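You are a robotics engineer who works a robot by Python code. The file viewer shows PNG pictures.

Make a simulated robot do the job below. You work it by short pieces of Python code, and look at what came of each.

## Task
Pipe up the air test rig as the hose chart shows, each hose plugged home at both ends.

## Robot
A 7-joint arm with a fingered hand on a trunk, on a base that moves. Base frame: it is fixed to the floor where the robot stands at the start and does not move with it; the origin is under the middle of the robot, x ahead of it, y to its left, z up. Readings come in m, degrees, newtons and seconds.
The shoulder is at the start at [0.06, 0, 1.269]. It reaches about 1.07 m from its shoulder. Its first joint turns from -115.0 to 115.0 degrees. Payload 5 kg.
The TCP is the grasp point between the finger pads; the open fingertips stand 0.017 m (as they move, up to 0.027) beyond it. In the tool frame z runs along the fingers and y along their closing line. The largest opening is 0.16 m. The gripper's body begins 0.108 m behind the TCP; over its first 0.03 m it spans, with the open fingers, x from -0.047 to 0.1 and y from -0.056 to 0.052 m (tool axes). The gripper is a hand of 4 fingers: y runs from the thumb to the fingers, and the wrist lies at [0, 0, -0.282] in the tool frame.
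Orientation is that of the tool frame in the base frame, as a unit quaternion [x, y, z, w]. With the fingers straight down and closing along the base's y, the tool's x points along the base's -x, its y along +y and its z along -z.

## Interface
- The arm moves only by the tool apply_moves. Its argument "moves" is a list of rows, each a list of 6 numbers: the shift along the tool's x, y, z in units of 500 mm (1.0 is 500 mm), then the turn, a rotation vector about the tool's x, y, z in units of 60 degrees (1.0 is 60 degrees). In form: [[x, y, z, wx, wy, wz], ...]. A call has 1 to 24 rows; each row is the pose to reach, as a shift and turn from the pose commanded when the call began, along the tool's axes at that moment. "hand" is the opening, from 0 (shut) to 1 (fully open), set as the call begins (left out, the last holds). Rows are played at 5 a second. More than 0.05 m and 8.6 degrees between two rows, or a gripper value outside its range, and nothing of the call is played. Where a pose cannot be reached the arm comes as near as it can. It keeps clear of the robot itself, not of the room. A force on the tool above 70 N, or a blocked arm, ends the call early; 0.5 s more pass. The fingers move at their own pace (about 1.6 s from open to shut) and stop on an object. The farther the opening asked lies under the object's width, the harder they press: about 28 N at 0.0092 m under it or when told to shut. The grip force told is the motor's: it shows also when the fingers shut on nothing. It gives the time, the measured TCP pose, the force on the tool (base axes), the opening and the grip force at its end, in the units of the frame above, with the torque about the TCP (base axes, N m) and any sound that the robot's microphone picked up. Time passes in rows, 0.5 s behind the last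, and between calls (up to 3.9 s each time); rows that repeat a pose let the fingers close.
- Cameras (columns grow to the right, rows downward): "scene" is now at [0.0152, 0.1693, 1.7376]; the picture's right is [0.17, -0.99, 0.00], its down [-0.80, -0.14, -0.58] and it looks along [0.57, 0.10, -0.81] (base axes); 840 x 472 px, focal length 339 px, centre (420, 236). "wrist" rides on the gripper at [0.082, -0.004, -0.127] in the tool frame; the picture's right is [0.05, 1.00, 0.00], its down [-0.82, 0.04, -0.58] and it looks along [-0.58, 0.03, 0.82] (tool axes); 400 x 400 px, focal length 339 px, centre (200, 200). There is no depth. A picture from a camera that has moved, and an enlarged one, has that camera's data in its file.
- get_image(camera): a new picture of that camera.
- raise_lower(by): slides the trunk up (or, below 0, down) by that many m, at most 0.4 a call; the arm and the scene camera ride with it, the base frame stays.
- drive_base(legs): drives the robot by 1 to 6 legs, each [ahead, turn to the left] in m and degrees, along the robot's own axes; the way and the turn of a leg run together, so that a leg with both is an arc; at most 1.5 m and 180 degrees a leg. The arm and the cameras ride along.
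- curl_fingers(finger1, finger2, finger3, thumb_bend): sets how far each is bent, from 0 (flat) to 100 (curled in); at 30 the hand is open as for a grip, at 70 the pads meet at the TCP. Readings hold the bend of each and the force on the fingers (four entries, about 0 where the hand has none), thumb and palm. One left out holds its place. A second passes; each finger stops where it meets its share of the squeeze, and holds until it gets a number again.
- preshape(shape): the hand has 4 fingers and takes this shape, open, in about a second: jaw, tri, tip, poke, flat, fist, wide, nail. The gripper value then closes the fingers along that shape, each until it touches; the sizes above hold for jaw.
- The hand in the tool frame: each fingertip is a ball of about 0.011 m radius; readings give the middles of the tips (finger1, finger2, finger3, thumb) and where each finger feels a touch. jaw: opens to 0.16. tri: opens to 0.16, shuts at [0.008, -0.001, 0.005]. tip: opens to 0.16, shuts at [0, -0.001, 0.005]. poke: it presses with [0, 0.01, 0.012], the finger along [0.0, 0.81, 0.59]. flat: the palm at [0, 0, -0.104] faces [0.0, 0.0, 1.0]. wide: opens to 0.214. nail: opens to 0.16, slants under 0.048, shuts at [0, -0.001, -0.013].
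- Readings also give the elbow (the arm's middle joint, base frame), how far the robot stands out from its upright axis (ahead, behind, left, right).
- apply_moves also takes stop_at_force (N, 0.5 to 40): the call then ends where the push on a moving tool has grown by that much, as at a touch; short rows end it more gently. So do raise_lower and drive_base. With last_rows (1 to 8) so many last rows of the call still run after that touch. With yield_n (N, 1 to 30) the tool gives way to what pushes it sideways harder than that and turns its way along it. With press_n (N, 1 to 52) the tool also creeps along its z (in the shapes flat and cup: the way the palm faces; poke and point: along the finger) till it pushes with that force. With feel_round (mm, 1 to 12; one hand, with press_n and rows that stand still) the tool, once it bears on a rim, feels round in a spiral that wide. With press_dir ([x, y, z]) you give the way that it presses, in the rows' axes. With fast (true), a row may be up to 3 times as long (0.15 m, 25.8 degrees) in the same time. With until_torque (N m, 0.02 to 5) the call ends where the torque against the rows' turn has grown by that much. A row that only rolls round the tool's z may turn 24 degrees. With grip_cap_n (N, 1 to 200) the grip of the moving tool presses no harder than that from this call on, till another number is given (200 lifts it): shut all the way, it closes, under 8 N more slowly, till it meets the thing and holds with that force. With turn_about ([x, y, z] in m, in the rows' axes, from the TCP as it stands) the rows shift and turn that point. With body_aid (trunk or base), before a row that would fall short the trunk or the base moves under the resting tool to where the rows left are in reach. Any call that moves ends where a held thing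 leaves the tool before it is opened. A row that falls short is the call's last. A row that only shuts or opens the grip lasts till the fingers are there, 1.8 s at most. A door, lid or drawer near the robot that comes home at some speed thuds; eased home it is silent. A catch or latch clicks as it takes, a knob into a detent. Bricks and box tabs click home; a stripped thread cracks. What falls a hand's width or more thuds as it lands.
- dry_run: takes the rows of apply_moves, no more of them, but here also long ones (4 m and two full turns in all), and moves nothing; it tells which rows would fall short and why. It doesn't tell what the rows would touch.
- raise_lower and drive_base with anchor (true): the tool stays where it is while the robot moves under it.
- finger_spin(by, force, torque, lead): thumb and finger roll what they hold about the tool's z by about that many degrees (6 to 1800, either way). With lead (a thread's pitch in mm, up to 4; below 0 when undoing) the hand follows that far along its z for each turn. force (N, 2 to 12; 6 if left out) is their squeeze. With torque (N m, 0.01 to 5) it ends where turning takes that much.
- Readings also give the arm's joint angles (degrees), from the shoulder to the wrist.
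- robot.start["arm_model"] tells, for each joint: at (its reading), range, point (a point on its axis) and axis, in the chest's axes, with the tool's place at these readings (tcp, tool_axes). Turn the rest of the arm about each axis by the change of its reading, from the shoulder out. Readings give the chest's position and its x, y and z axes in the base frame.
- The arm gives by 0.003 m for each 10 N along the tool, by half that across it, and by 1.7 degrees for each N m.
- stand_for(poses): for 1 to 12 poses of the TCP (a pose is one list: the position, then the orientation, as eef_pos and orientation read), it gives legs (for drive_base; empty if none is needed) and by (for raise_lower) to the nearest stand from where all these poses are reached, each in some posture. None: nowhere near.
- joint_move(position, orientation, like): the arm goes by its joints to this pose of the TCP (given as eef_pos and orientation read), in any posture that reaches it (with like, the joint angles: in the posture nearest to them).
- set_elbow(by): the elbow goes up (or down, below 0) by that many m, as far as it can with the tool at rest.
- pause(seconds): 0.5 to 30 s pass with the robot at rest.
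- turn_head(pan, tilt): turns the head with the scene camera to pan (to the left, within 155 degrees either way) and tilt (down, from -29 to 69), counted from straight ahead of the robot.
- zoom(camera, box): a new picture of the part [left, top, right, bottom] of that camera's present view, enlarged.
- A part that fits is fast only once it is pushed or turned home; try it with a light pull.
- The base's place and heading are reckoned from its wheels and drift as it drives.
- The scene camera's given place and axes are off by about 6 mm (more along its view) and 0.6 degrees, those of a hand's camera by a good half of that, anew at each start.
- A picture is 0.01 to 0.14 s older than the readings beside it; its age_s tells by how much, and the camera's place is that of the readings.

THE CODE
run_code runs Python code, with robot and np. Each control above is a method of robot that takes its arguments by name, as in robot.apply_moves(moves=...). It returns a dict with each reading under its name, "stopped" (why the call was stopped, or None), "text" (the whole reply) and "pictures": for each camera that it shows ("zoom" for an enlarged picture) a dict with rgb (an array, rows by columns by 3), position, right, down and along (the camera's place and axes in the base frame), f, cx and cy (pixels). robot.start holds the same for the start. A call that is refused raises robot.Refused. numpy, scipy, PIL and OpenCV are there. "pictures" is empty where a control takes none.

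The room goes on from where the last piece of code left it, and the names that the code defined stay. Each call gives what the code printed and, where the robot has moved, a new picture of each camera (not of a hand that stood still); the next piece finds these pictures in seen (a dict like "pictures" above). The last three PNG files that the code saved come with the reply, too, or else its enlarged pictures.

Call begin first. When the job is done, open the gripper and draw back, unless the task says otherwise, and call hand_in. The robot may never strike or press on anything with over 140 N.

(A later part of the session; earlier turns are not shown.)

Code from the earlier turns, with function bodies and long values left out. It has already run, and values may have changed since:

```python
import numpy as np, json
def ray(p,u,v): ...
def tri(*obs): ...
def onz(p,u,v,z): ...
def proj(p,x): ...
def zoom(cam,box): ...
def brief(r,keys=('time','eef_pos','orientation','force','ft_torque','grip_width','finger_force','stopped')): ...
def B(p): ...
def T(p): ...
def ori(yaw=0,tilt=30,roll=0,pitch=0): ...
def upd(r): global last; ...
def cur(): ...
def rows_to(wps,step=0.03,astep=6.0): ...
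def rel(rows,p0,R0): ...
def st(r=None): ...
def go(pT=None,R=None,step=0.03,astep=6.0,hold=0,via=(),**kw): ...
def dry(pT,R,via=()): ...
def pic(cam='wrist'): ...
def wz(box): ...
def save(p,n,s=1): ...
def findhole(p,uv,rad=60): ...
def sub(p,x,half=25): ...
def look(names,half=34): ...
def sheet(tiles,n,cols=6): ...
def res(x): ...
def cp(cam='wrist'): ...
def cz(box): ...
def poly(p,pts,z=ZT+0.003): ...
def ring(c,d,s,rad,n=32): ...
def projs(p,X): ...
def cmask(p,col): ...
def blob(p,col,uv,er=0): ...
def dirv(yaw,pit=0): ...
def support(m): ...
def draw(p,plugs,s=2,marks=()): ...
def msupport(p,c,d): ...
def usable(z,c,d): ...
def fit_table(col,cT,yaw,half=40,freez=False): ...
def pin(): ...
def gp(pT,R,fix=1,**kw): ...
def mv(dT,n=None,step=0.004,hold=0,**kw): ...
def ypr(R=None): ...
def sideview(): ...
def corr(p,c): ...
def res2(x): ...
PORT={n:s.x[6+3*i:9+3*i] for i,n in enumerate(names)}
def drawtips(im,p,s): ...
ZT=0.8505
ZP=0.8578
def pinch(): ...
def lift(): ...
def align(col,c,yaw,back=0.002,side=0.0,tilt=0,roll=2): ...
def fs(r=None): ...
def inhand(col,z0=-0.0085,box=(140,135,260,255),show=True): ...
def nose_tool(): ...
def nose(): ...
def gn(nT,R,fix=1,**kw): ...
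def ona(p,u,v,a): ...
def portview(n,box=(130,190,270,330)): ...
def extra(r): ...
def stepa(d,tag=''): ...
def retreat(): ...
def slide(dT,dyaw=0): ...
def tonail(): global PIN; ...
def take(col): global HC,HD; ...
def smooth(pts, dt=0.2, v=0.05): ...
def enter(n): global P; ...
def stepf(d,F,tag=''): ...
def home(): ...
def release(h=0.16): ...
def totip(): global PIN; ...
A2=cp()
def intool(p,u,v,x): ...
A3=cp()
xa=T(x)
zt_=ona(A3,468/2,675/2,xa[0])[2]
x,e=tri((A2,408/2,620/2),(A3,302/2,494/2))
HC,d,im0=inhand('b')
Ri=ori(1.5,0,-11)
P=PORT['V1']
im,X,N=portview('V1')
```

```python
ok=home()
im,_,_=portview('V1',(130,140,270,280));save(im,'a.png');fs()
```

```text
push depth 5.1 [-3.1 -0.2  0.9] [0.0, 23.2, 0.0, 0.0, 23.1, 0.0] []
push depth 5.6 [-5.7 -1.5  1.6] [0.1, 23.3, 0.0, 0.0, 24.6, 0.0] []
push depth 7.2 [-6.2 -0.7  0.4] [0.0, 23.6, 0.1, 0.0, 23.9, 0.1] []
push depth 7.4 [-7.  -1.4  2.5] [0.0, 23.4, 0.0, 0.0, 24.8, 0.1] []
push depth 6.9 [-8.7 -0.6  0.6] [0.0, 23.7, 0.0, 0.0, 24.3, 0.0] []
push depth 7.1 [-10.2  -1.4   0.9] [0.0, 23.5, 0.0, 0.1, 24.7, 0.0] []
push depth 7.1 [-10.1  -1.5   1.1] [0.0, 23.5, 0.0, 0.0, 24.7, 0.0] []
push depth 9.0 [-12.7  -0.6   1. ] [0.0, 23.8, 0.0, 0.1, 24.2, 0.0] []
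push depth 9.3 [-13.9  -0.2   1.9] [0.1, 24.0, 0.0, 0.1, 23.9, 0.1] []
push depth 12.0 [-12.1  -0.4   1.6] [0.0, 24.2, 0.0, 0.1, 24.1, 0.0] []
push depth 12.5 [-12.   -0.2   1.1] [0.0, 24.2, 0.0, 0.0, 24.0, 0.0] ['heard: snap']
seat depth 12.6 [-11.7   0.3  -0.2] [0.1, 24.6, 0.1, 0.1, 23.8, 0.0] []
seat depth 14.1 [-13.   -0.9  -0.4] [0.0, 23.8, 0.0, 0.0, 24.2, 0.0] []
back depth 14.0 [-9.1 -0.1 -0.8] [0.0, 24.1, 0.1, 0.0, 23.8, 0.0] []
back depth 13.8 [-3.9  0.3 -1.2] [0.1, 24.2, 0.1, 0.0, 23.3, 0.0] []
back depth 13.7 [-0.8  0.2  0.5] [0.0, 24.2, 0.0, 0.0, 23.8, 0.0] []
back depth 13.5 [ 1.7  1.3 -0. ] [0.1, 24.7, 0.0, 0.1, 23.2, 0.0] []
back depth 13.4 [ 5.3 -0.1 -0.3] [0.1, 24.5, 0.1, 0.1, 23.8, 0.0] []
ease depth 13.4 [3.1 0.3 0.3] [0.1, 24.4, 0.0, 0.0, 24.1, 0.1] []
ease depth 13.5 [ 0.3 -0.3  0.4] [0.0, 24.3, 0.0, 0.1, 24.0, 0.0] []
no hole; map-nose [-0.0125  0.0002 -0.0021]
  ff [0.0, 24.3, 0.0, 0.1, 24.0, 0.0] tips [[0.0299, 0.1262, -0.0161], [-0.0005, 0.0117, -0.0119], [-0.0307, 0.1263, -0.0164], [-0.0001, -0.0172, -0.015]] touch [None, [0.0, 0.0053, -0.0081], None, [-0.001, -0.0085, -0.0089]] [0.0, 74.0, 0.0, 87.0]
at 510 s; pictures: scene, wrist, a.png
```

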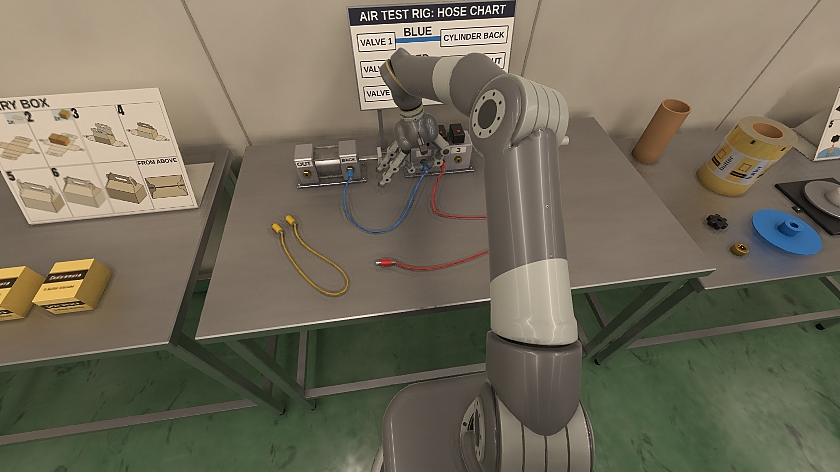

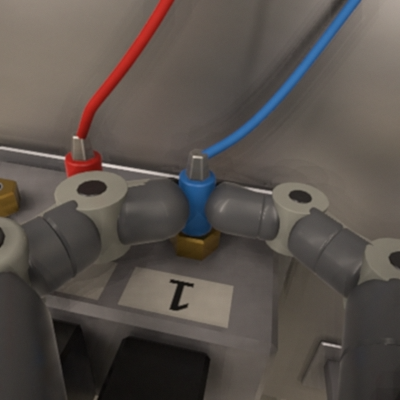

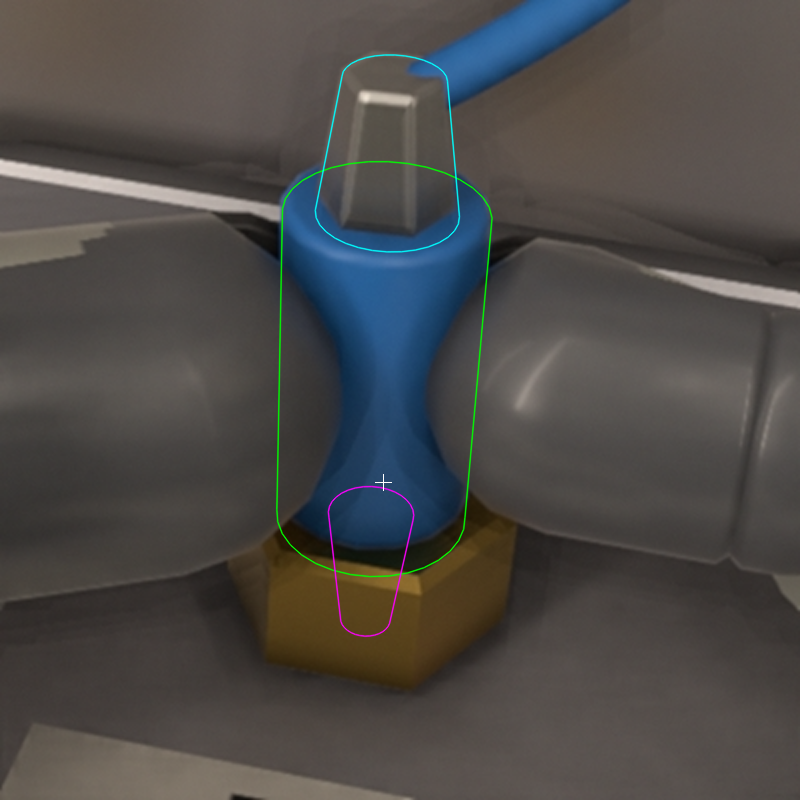

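```python
a=release(0.135)
go([0.80,0.10,0.99],ori(0,5,0),step=0.02)
go([0.72,0.42,0.99],ori(35,0,0),step=0.025)
totip()
gp([0.735,0.46,0.915],ori(35.7,0,-1),hold=3,fix=0);st()
p=cp();save(np.hstack([a['rgb'],p['rgb']]),'a.png',2)
```

```text
t 512.3 pT [0.8759 0.0619 0.8938] F_T [-0.1  0.1  0.3] w 0.0224 ff 0.0 stop None q [11.0, 52.2, 31.8, 65.6, -62.7, 86.8, -93.3] 
  ff [0.0, 0.0, 0.0, 0.0, 0.0, 0.1] tips [[0.0305, 0.1256, -0.0147], [0.0002, 0.0212, -0.0116], [-0.0308, 0.1252, -0.0153], [-0.0002, -0.0243, -0.0134]] touch None [1.0, 70.0, 1.0, 55.0]
t 514.7 pT [0.8634 0.0716 0.9362] F_T [-1.1 -0.4  0.6] w 0.0224 ff 0.0 stop None q [10.7, 47.8, 32.0, 66.8, -61.8, 90.3, -95.2] 
t 526.3 pT [0.7358 0.4608 0.9221] F_T [0.4 0.4 0.1] w 0.0221 ff 0.1 stop None q [-14.9, 53.0, 44.3, 65.1, -62.7, 89.3, -96.4]
at 526 s; pictures: scene, wrist, a.png
```

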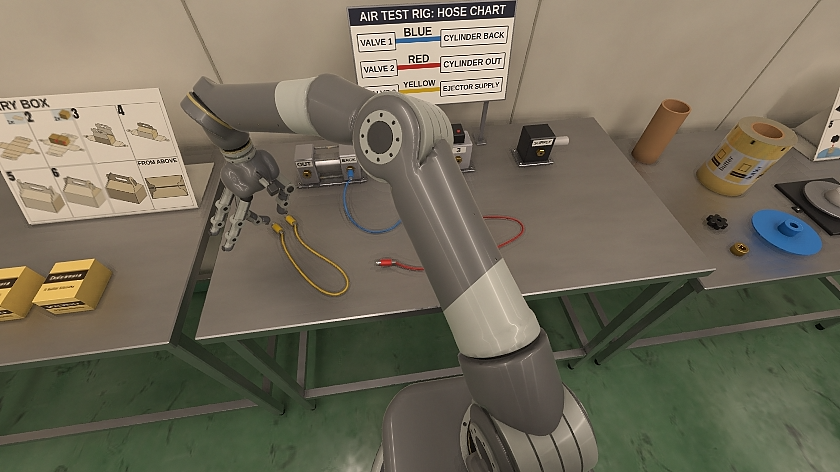

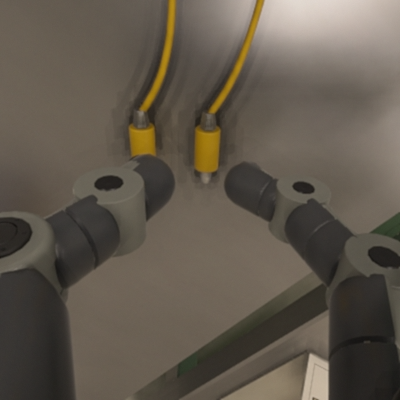

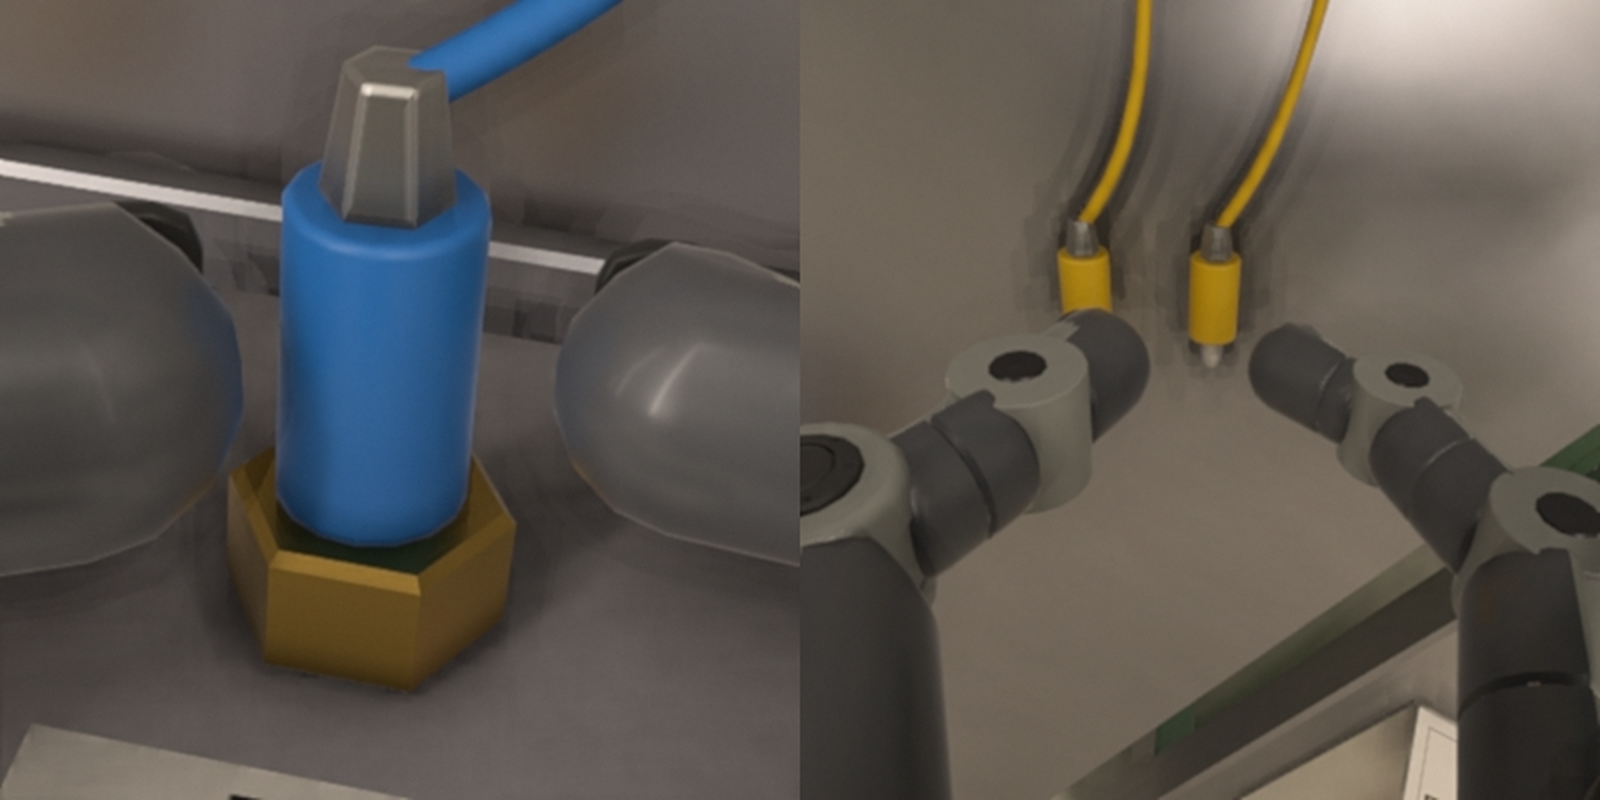

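```python
c=T(onz(p,207,148,ZP));print(c,'table edge',T(onz(p,400,213,ZT)),T(onz(p,128,398,ZT)))
c,yaw,a=align('y',c,35.7,back=0.001,side=0.001,roll=-1)
r=upd(robot.apply_moves(moves=[[0]*6]*8,hand=0.0,press_n=3,grip_cap_n=4));st();fs()
b=cz([130,120,270,260])
if r['finger forces'][1]>2 and r['grip_width']>0.005:
    q,yaw=slide([-0.03,0.03,0],0)
    tonail()
    c,yaw,g=align('y',[q[0],q[1],ZP],yaw,back=0.003,roll=1.5)
    save(np.hstack([a['rgb'],b['rgb'],g['rgb']]),'a.png',1.2)
else: save(np.hstack([a['rgb'],b['rgb']]),'a.png',1.2)
```

```text
[0.7431 0.4687 0.8578] table edge [0.6972 0.6085 0.8505] [1.0581 0.6086 0.8505]
plug [0.7433 0.4688 0.8578] yaw 37.3 rms px 0.63
plug [0.7428 0.4689 0.8578] yaw 37.4 rms px 0.59
corr [ 0.0019  0.0012 -0.0352] [37.1 -0.1 -1.1]
t 532.1 pT [0.7401 0.4699 0.8693] F_T [0.3 0.2 3.2] w 0.0214 ff 0.0 stop stopped in row 16: the force on the tool changed by as much as was asked; the commanded pose now lies on the row's line, as far along as the tool got q [-16.4, 57.7, 42.8, 64.3, -62.8, 84.6, -94.5] 
[0.7405 0.4693 0.8643] [0.0, 1.9, 0.1, 0.0, 0.0, 0.0]
t 534.5 pT [0.7402 0.4695 0.8688] F_T [-0.  -0.4  2.5] w 0.0103 ff 3.6 stop None q [-16.5, 57.7, 42.7, 64.3, -62.9, 84.6, -94.4] 
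  ff [0.0, 3.5, 0.0, 0.0, 5.8, 0.0] tips [[0.0296, 0.1052, -0.0013], [0.0004, 0.015, 0.006], [-0.03, 0.1042, -0.0018], [-0.0001, -0.0168, 0.0034]] touch [None, [-0.0002, 0.0075, 0.0092], None, [-0.0008, -0.012, 0.0123]] [18.0, 68.0, 19.0, 67.0]
t 537.2 pT [0.71   0.4992 0.8714] F_T [-0.3  1.1 -0.3] w 0.0101 ff 3.8 stop None q [-19.5, 56.9, 42.8, 65.5, -62.5, 84.4, -90.7] 
t 542.4 pT [0.7097 0.4997 0.9185] F_T [-0.7  0.5 -0.2] w 0.0242 ff 0.1 stop None q [-20.1, 53.7, 42.6, 63.3, -61.7, 89.5, -94.4] 
plug [0.7124 0.4985 0.8578] yaw 38.1 rms px 0.62
plug [0.7127 0.4983 0.8578] yaw 38.0 rms px 0.67
corr [ 0.0001  0.0009 -0.0367] [38.1  0.2  1.6]
t 554.0 pT [0.7102 0.5001 0.8496] F_T [1.  0.8 2.5] w 0.0238 ff 0.1 stop stopped in row 15: the force on the tool changed by as much as was asked; the commanded pose now lies on the row's line, as far along as the tool got q [-18.1, 58.2, 42.8, 67.0, -59.7, 80.0, -91.0] 
[0.7108 0.4993 0.8624] [0.1, 0.0, 0.1, 0.0, 1.7, 0.0]
at 554 s; pictures: scene, wrist, a.png
```

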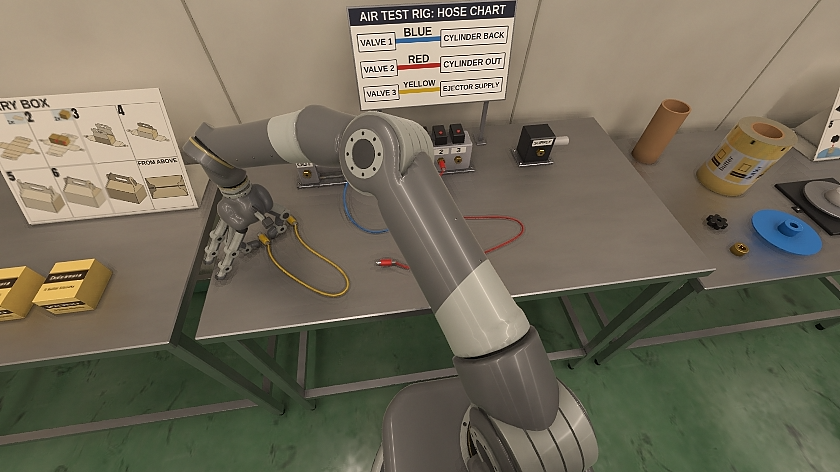

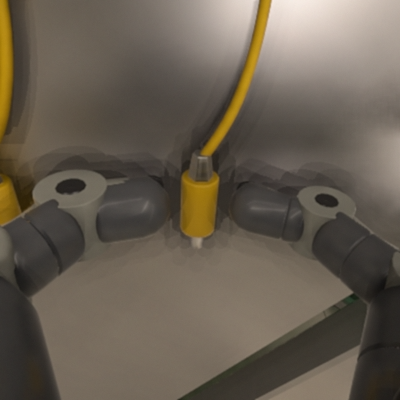

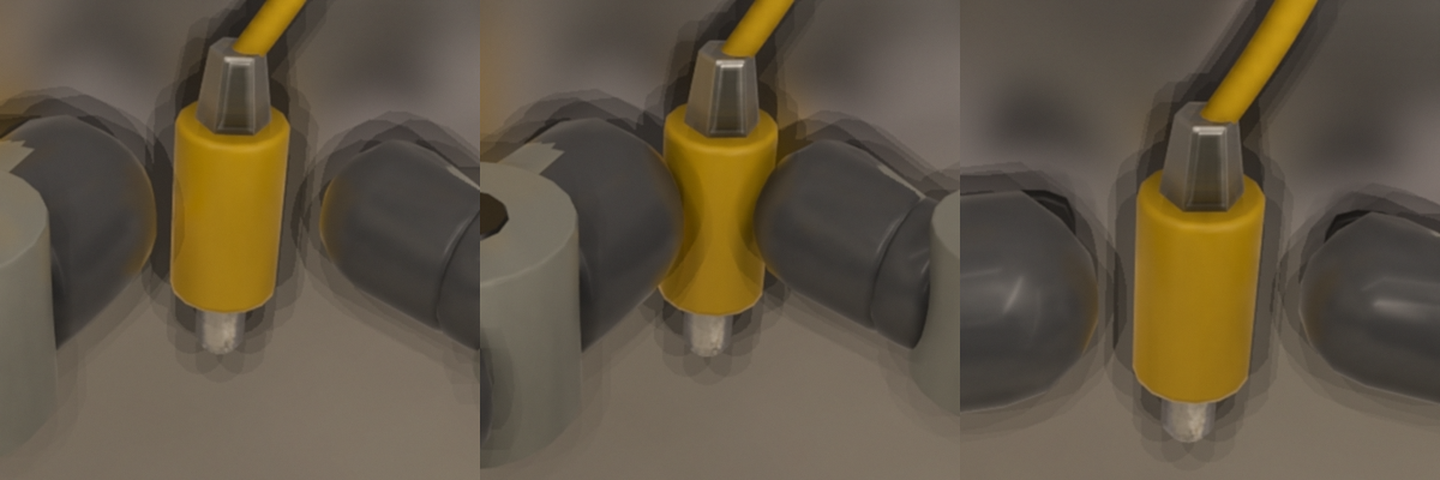

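```python
save(take('y'),'a.png')
```

```text
[0.7106 0.4988 0.8622] [0.1, 0.0, 0.1, 0.1, 3.1, 0.0]
t 557.6 pT [0.7091 0.5011 0.8522] F_T [-0.6  1.1  4. ] w 0.0093 ff 5.2 stop None q [-17.4, 58.2, 43.5, 67.1, -58.8, 79.8, -91.5] 
  ff [2.7, 3.8, 2.8, 0.0, 3.9, 0.1] tips [[0.03, 0.1076, -0.0015], [-0.0005, 0.014, -0.0117], [-0.0298, 0.1071, -0.0022], [-0.0003, -0.019, -0.0141]] touch [[0.0298, 0.1071, 0.0071], [0.0005, 0.0054, -0.01], [-0.0302, 0.1074, 0.0067], [0.0003, -0.0083, -0.0105]] [16.0, 73.0, 17.0, 57.0]
t 558.8 pT [0.7094 0.4983 0.8779] F_T [ 1.   0.6 -0.7] w 0.0093 ff 4.7 stop None q [-18.1, 56.0, 42.9, 66.3, -59.1, 82.8, -92.9] 
  ff [0.1, 3.9, 0.0, 0.1, 3.9, 0.1] tips [[0.0293, 0.1001, 0.0026], [-0.0005, 0.014, -0.0117], [-0.0294, 0.1019, 0.0014], [-0.0003, -0.019, -0.0141]] touch [None, [-0.0007, 0.0061, -0.0103], None, [0.0003, -0.0085, -0.0107]] [22.0, 73.0, 21.0, 57.0]
t 560.7 pT [0.7095 0.4982 0.878 ] F_T [-0.1 -0.3 -0.3] w 0.008 ff 12.4 stop None q [-18.1, 56.0, 42.9, 66.2, -59.1, 82.8, -92.9] 
t 562.4 pT [0.7095 0.4982 0.878 ] F_T [ 0.1 -0.   0.1] w 0.0061 ff 27.7 stop None q [-18.1, 56.0, 42.9, 66.2, -59.1, 82.8, -92.9] 
  ff [0.0, 23.8, 0.0, 0.0, 22.9, 0.1] tips [[0.0296, 0.0946, 0.004], [0.0004, 0.0134, -0.012], [-0.0303, 0.095, 0.0044], [-0.0002, -0.0168, -0.0145]] touch [None, [0.0004, 0.0058, -0.0101], None, [-0.0006, -0.0081, -0.0108]] [27.0, 74.0, 27.0, 58.0]
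  ff [0.0, 23.7, 0.0, 0.0, 22.8, 0.0] tips [[0.03, 0.1267, -0.0169], [0.0004, 0.0134, -0.012], [-0.0303, 0.1257, -0.017], [-0.0002, -0.0168, -0.0145]] touch [None, [-0.0001, 0.0058, -0.0102], None, [0.0002, -0.0091, -0.0121]] [0.0, 74.0, 1.0, 87.0]
in hand mm [-2.2 -1.8 -8.5] yaw(left),pitch(up) [ 0.7 -2.7] rms 0.72
at 564 s; pictures: scene, wrist, a.png
```

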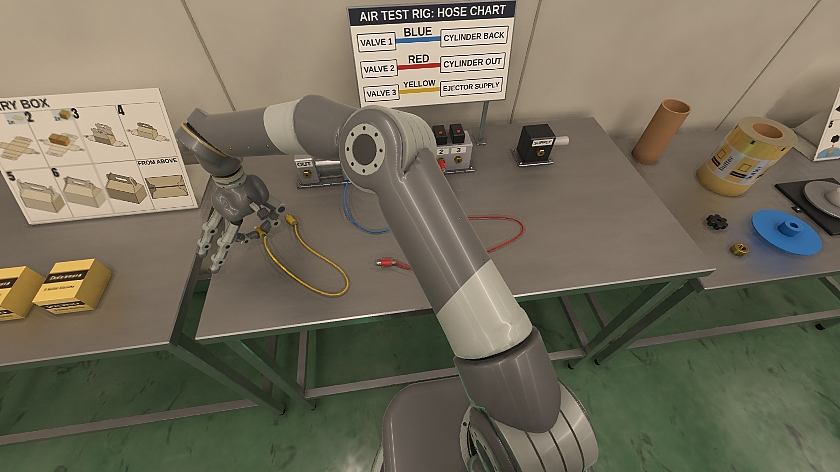

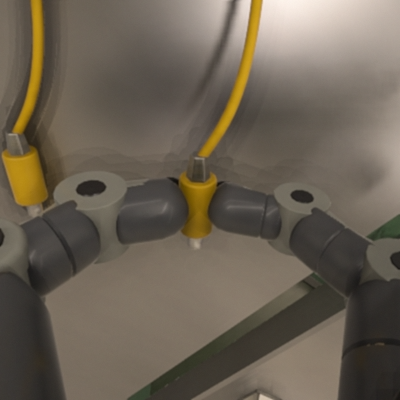

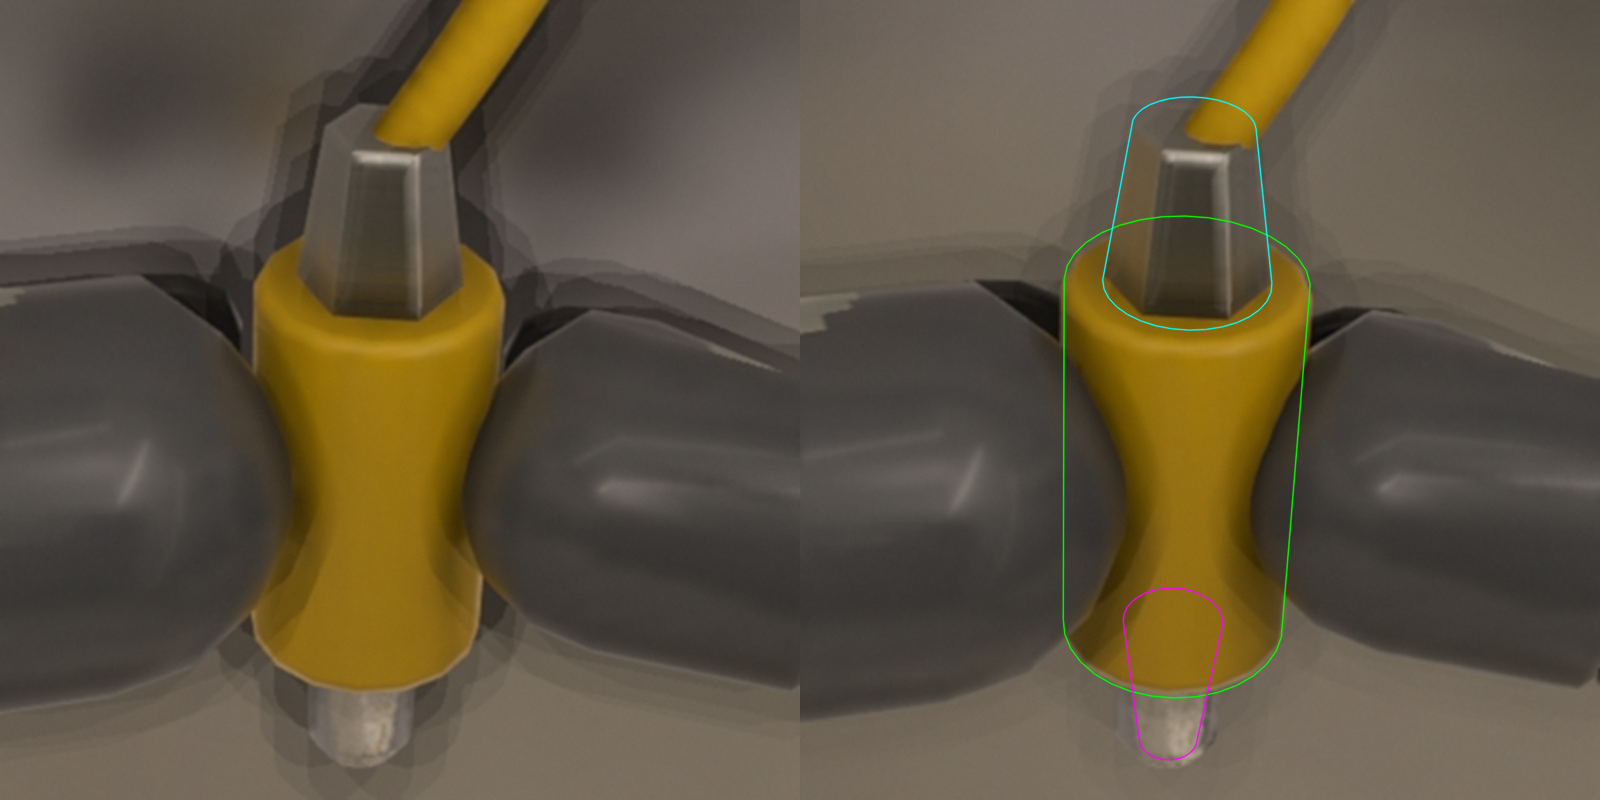

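```python
smooth([([0.74,0.46,1.0],ori(30,10,0)),([0.76,0.44,1.13],ori(25,30,0))],v=0.07);st()
r=upd(robot.raise_lower(by=0.22));st();print(nose())
a=pic('scene')
dry([0.77,0.43,1.51],ori(20,45,0))
smooth([([0.785,0.44,1.54],ori(20,45,0))],v=0.045);upd(robot.pause(seconds=3));st();fs()
save(a,'a.png')
```

```text
t 568.3 pT [0.7416 0.4358 1.1075] F_T [-0.4  0.3  0.1] w 0.1319 ff 22.9 stop None q [0.2, 23.6, 50.3, 89.2, -51.4, 58.7, -70.4] 
t 571.8 pT [0.7413 0.4367 1.329 ] F_T [ 0.7 -1.3  0.8] w 0.1318 ff 23.3 stop None q [1.2, 24.2, 51.9, 89.0, -52.8, 59.3, -69.9] 
[0.7593 0.443  1.3496]
every row is in reach
fingertips at the last pose, as now bent (base frame): [[0.42, 0.771, 1.502], [0.517, 0.706, 1.519], [0.452, 0.799, 1.544], [0.537, 0.683, 1.521]]
t 580.3 pT [0.7722 0.4353 1.5142] F_T [ 0.2 -0.  -0.4] w 0.1318 ff 22.6 stop None q [-0.9, 16.8, 50.1, 75.4, -54.8, 64.2, -71.7] 
  ff [0.0, 23.5, 0.0, 0.0, 22.3, 0.0] tips [[0.03, 0.1267, -0.0169], [0.0004, 0.0134, -0.012], [-0.0303, 0.1257, -0.017], [-0.0002, -0.0168, -0.0145]] touch [None, [-0.0001, 0.0055, -0.0095], None, [-0.0004, -0.0082, -0.0111]] [0.0, 74.0, 1.0, 87.0]
at 581 s; pictures: scene, wrist, a.png
```

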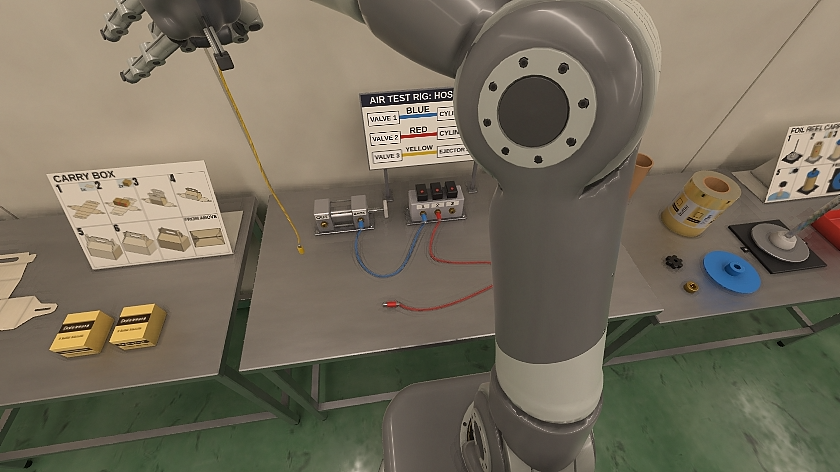

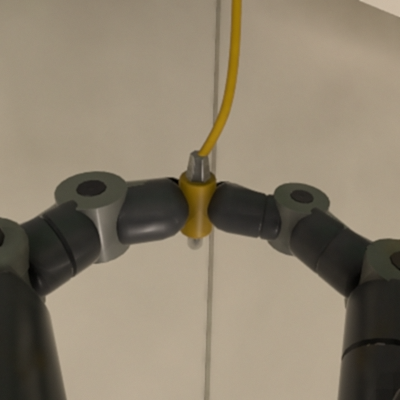

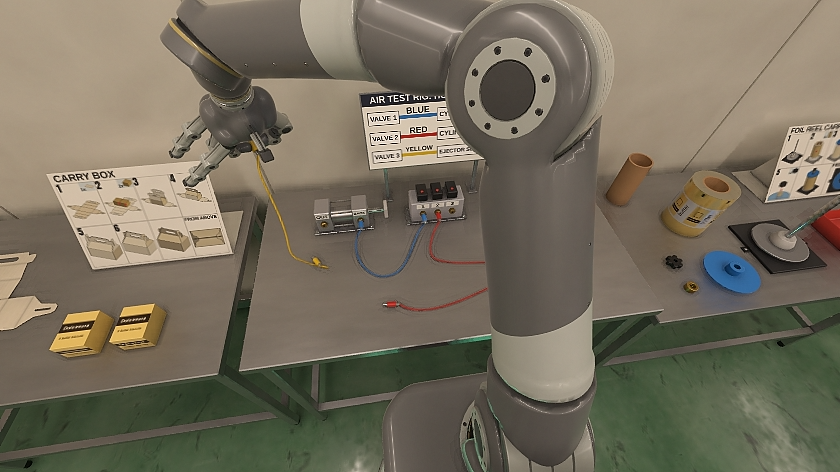

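```python
s_=pic('scene');print('free plug',ona(s_,300,250,0.745))
smooth([([0.77,0.24,1.55],ori(10,45,0))],v=0.042)
smooth([([0.77,0.03,1.55],ori(0,45,0))],v=0.042)
a=pic('scene')
smooth([([0.84,-0.15,1.53],ori(0,45,0))],v=0.042);upd(robot.pause(seconds=4));st();fs()
save(a,'a.png')
```

```text
free plug [0.745  0.4505 0.9767]
t 605.1 pT [ 0.828  -0.1475  1.5067] F_T [ 0.1  0.  -0.4] w 0.1318 ff 21.6 stop None q [33.3, 7.6, 11.1, 82.5, 3.9, 57.5, -135.5] 
  ff [0.0, 22.4, 0.0, 0.0, 21.6, 0.1] tips [[0.03, 0.1267, -0.0169], [0.0005, 0.0122, -0.0118], [-0.0303, 0.1257, -0.017], [0.0004, -0.0166, -0.0136]] touch [None, [-0.0001, 0.005, -0.0111], None, [0.0005, -0.0075, -0.0102]] [0.0, 74.0, 1.0, 87.0]
at 605 s; pictures: scene, wrist, a.png
```

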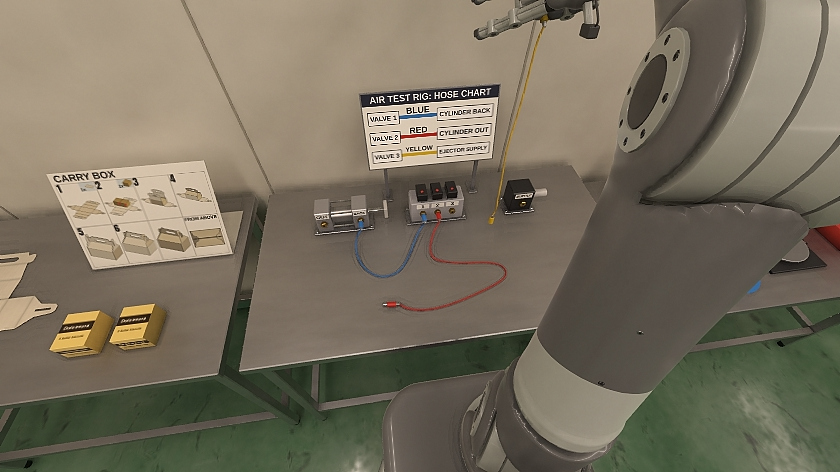

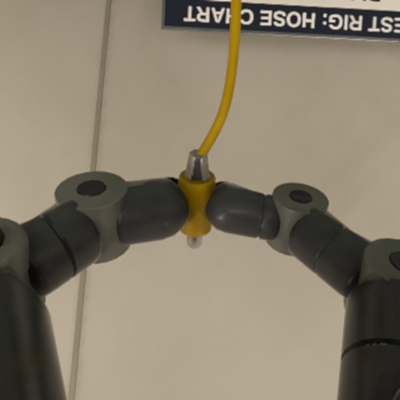

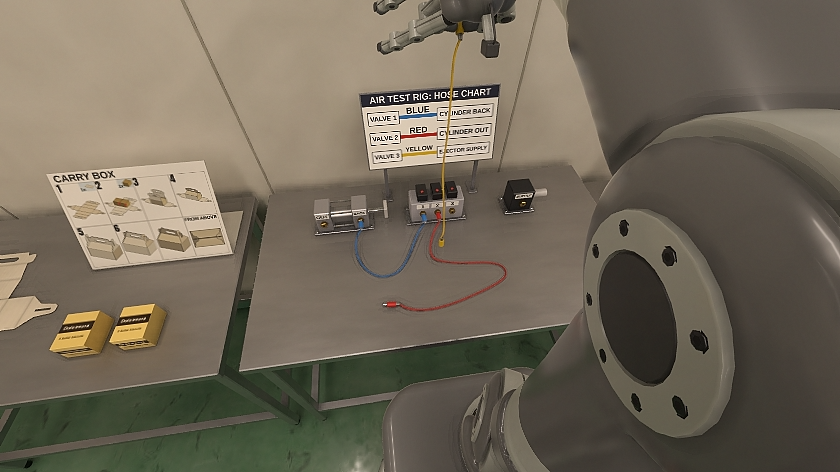

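```python
smooth([([0.86,-0.14,1.46],ori(0,44,0))],v=0.04)
smooth([([0.82,-0.165,1.435],ori(0,43,0)),([0.74,-0.22,1.41],ori(0,41,0)),([0.70,-0.255,1.34],ori(0,37,0))],v=0.05);st()
a=zoom('scene',[420,170,580,300])
smooth([([0.68,-0.29,1.25],ori(0,30,0)),([0.69,-0.33,1.15],ori(0,20,0)),([0.74,-0.33,1.06],ori(0,10,0)),([0.80,-0.29,0.98],ori(0,0,0))],v=0.09);st();fs()
r=upd(robot.raise_lower(by=-0.15,anchor=True));st()
save(a,'a.png')
```

```text
t 612.7 pT [ 0.6839 -0.2527  1.3168] F_T [-0.3  0.1 -0.7] w 0.1318 ff 21.4 stop None q [46.2, 4.4, 4.1, 110.2, 23.6, 49.3, -167.6] 
t 617.6 pT [ 0.7722 -0.291   0.9737] F_T [-0.8 -0.1 -0.9] w 0.1317 ff 21.3 stop None q [25.3, 56.3, -7.2, 72.8, -8.9, 59.7, -139.9] 
  ff [0.0, 21.6, 0.1, 0.2, 21.1, 0.0] tips [[0.03, 0.1267, -0.0169], [0.0005, 0.0122, -0.0118], [-0.0303, 0.1257, -0.017], [0.0004, -0.0166, -0.0136]] touch [None, [-0.0007, 0.0049, -0.0093], None, [-0.0003, -0.0085, -0.0098]] [0.0, 74.0, 1.0, 87.0]
t 620.4 pT [ 0.772  -0.2901  0.9747] F_T [0.5 1.1 0.1] w 0.1317 ff 21.3 stop None q [24.3, 45.3, -9.0, 69.6, -15.5, 77.5, -145.2]
at 620 s; pictures: scene, wrist, a.png
```

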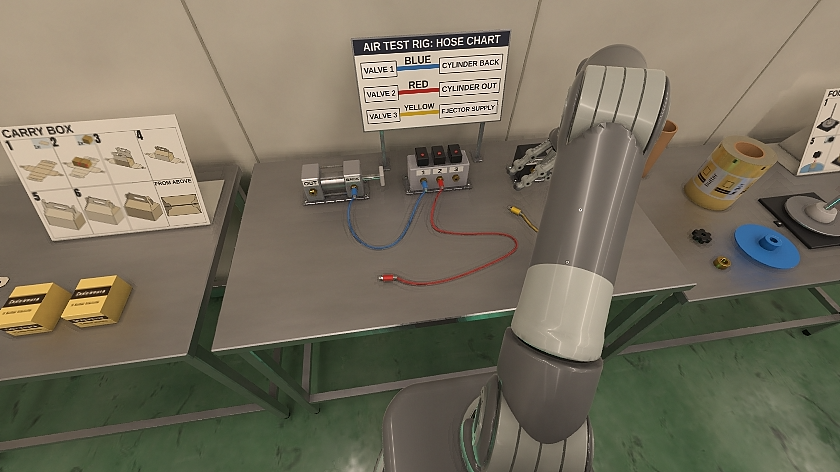

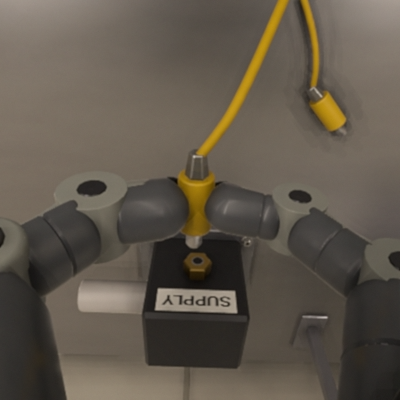

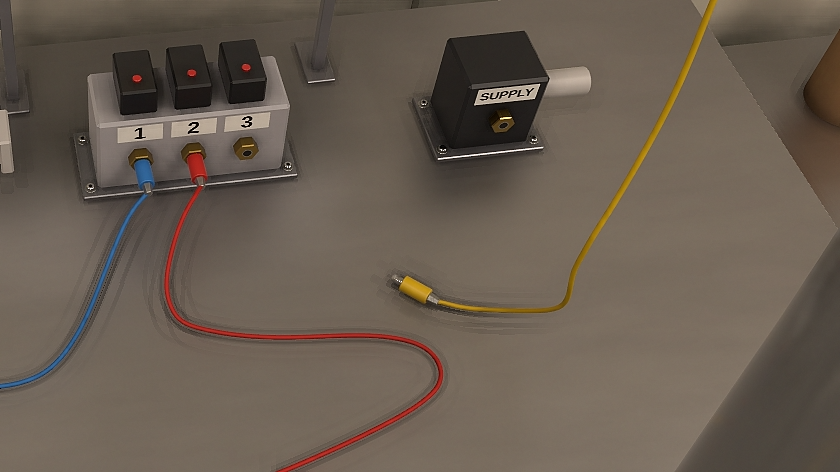

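```python
old=HC.copy();_,_,_=inhand('y',z0=-0.0085)
HC,d,im0=inhand('y',z0=-0.0072);print(old*1000)
Ri=ori(0,0,0);P=PORT['SUP']
dry(P+[0.016,0,0]-T(Ri@nose_tool()),Ri)
gn(P+[-0.05,0,0.02],Ri,step=0.012,astep=4,fix=0);st()
gn(P+[-0.02,0,0],Ri,step=0.006,hold=3,fix=2);st();print(nose(),ypr());fs()
im,X,N=portview('SUP');save(np.hstack([im0,im]),'a.png')
```

```text
in hand mm [-1.4 -2.4 -8.4] yaw(left),pitch(up) [ 0.8 -6.1] rms 1.56
in hand mm [-2.1 -2.4 -7.3] yaw(left),pitch(up) [ 0.8 -4.2] rms 1.55
[-2.2264 -1.8412 -8.451 ]
every row is in reach
fingertips at the last pose, as now bent (base frame): [[0.842, 0.198, 0.91], [0.915, 0.105, 0.905], [0.897, 0.222, 0.91], [0.927, 0.079, 0.907]]
t 622.1 pT [ 0.8147 -0.2847  0.9126] F_T [ 0.5 -0.1 -0.2] w 0.1317 ff 21.1 stop None q [23.8, 54.8, -7.6, 61.3, -14.3, 75.9, -142.6] 
t 625.5 pT [ 0.843  -0.286   0.8935] F_T [ 0.2 -0.5 -0.3] w 0.1317 ff 21.4 stop None q [23.5, 61.0, -7.5, 52.3, -15.3, 79.1, -142.3] 
[ 0.8695 -0.2885  0.9009] [-0.1  0.1  0.1]
  ff [0.0, 21.5, 0.0, 0.0, 21.2, 0.0] tips [[0.03, 0.1267, -0.0169], [0.0005, 0.0122, -0.0118], [-0.0303, 0.1257, -0.017], [0.0004, -0.0166, -0.0136]] touch [None, [-0.0004, 0.0051, -0.0093], None, [0.0, -0.0081, -0.0094]] [0.0, 74.0, 1.0, 87.0]
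hole seen [ 0.8896 -0.2882  0.9002] minus map [ 0.     -0.0007 -0.0002] hole-nose [0.0203 0.0006 0.0001]
at 626 s; pictures: scene, wrist, a.png
```

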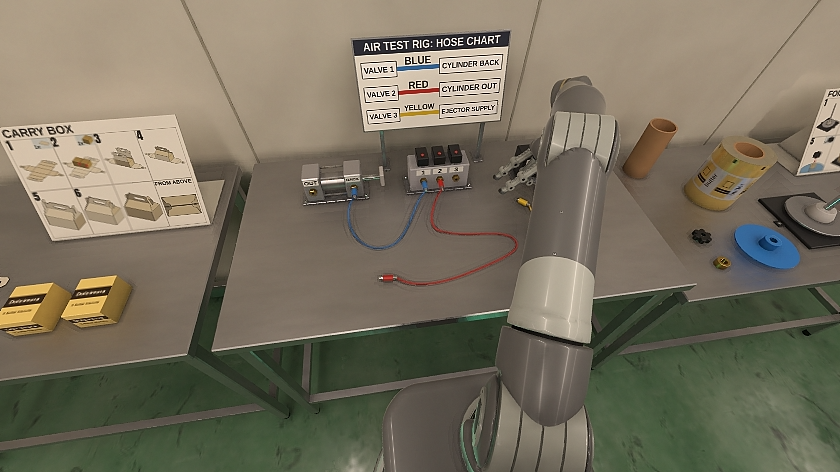

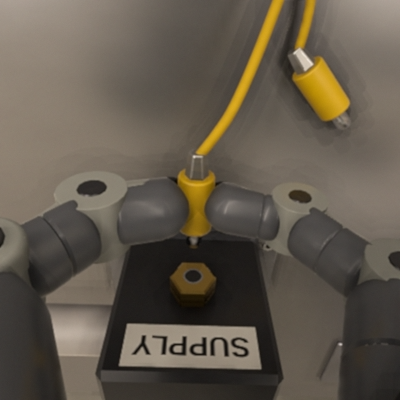

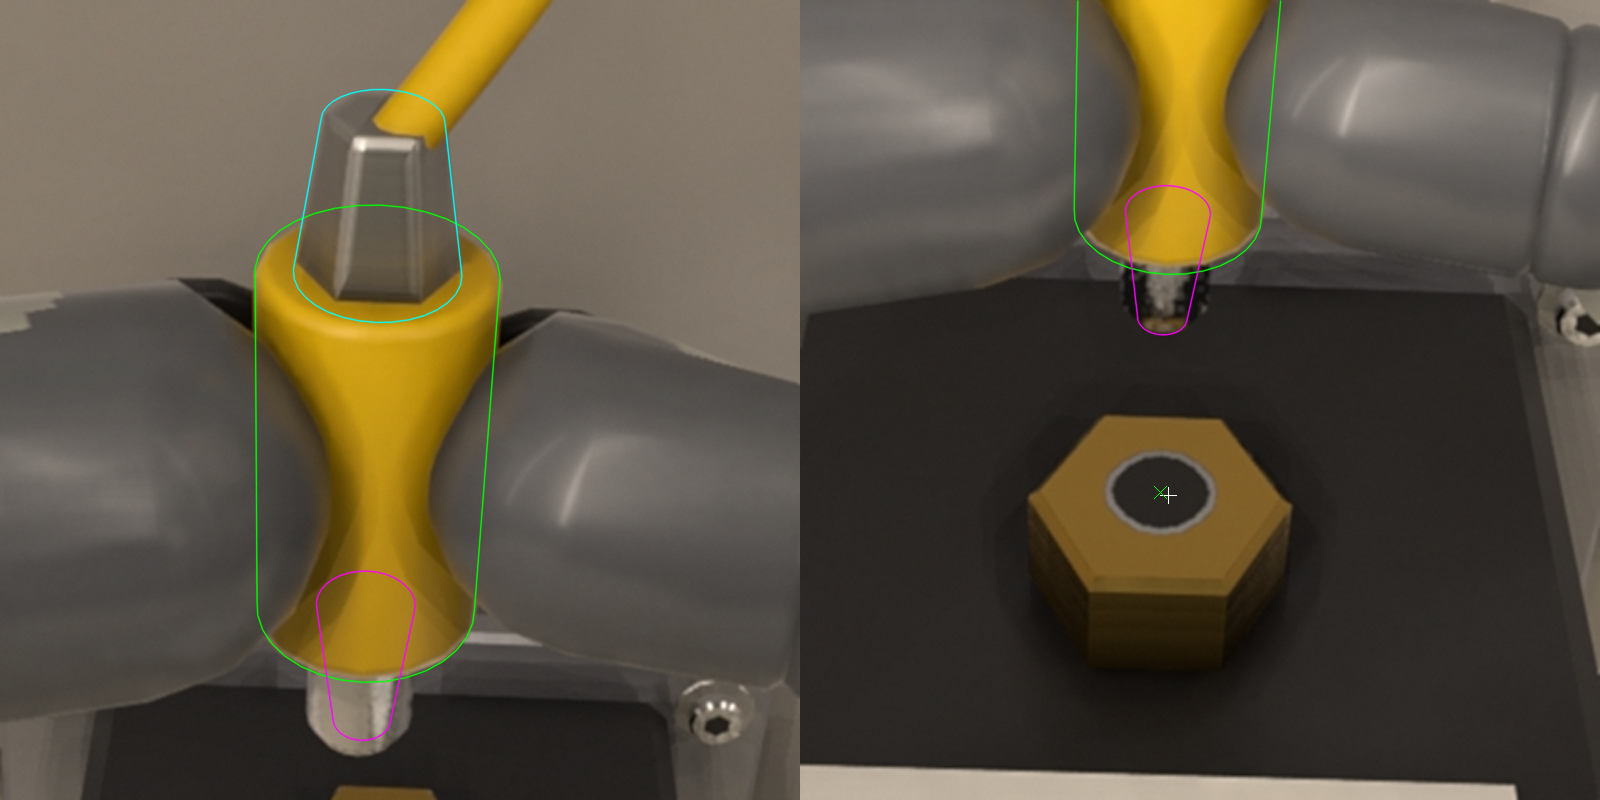

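```python
_,d,im1=inhand('y',z0=-0.0072);save(im1,'b.png')
save(enter('SUP'),'a.png')
```

```text
in hand mm [-1.8 -2.4 -7.6] yaw(left),pitch(up) [ 0.8 -3.5] rms 1.63
hole seen [ 0.8896 -0.2882  0.9002] minus map [ 0.     -0.0007 -0.0002] hole-nose [0.0203 0.0006 0.0001]
hole seen [ 0.8896 -0.2882  0.9003] minus map [ 0.     -0.0007 -0.0001] hole-nose [0.0064 0.0014 0.0006]
nudged [0.0064 0.0018 0.0006]
t 631.3 pT [ 0.8669 -0.2838  0.894 ] F_T [-1.4 -1.9 -0.1] w 0.1318 ff 25.3 stop stopped in row 13: the force on the tool changed by as much as was asked; the commanded pose now lies on the row's line, as far along as the tool got q [23.0, 66.1, -7.8, 42.2, -17.2, 85.4, -143.2] 
depth 3.9
  ff [0.1, 23.9, 0.0, 0.0, 26.4, 0.0] tips [[0.03, 0.1267, -0.0169], [0.0005, 0.0122, -0.0118], [-0.0303, 0.1257, -0.017], [0.0004, -0.0166, -0.0136]] touch [None, [0.0012, 0.0042, -0.0066], None, [-0.0021, -0.0081, -0.0059]] [0.0, 74.0, 1.0, 87.0]
hole seen [ 0.8896 -0.2875  0.9031] minus map [0.     0.     0.0027] hole-nose [-0.0042 -0.0004  0.0017]
at 631 s; pictures: scene, wrist, b.png, a.png
```

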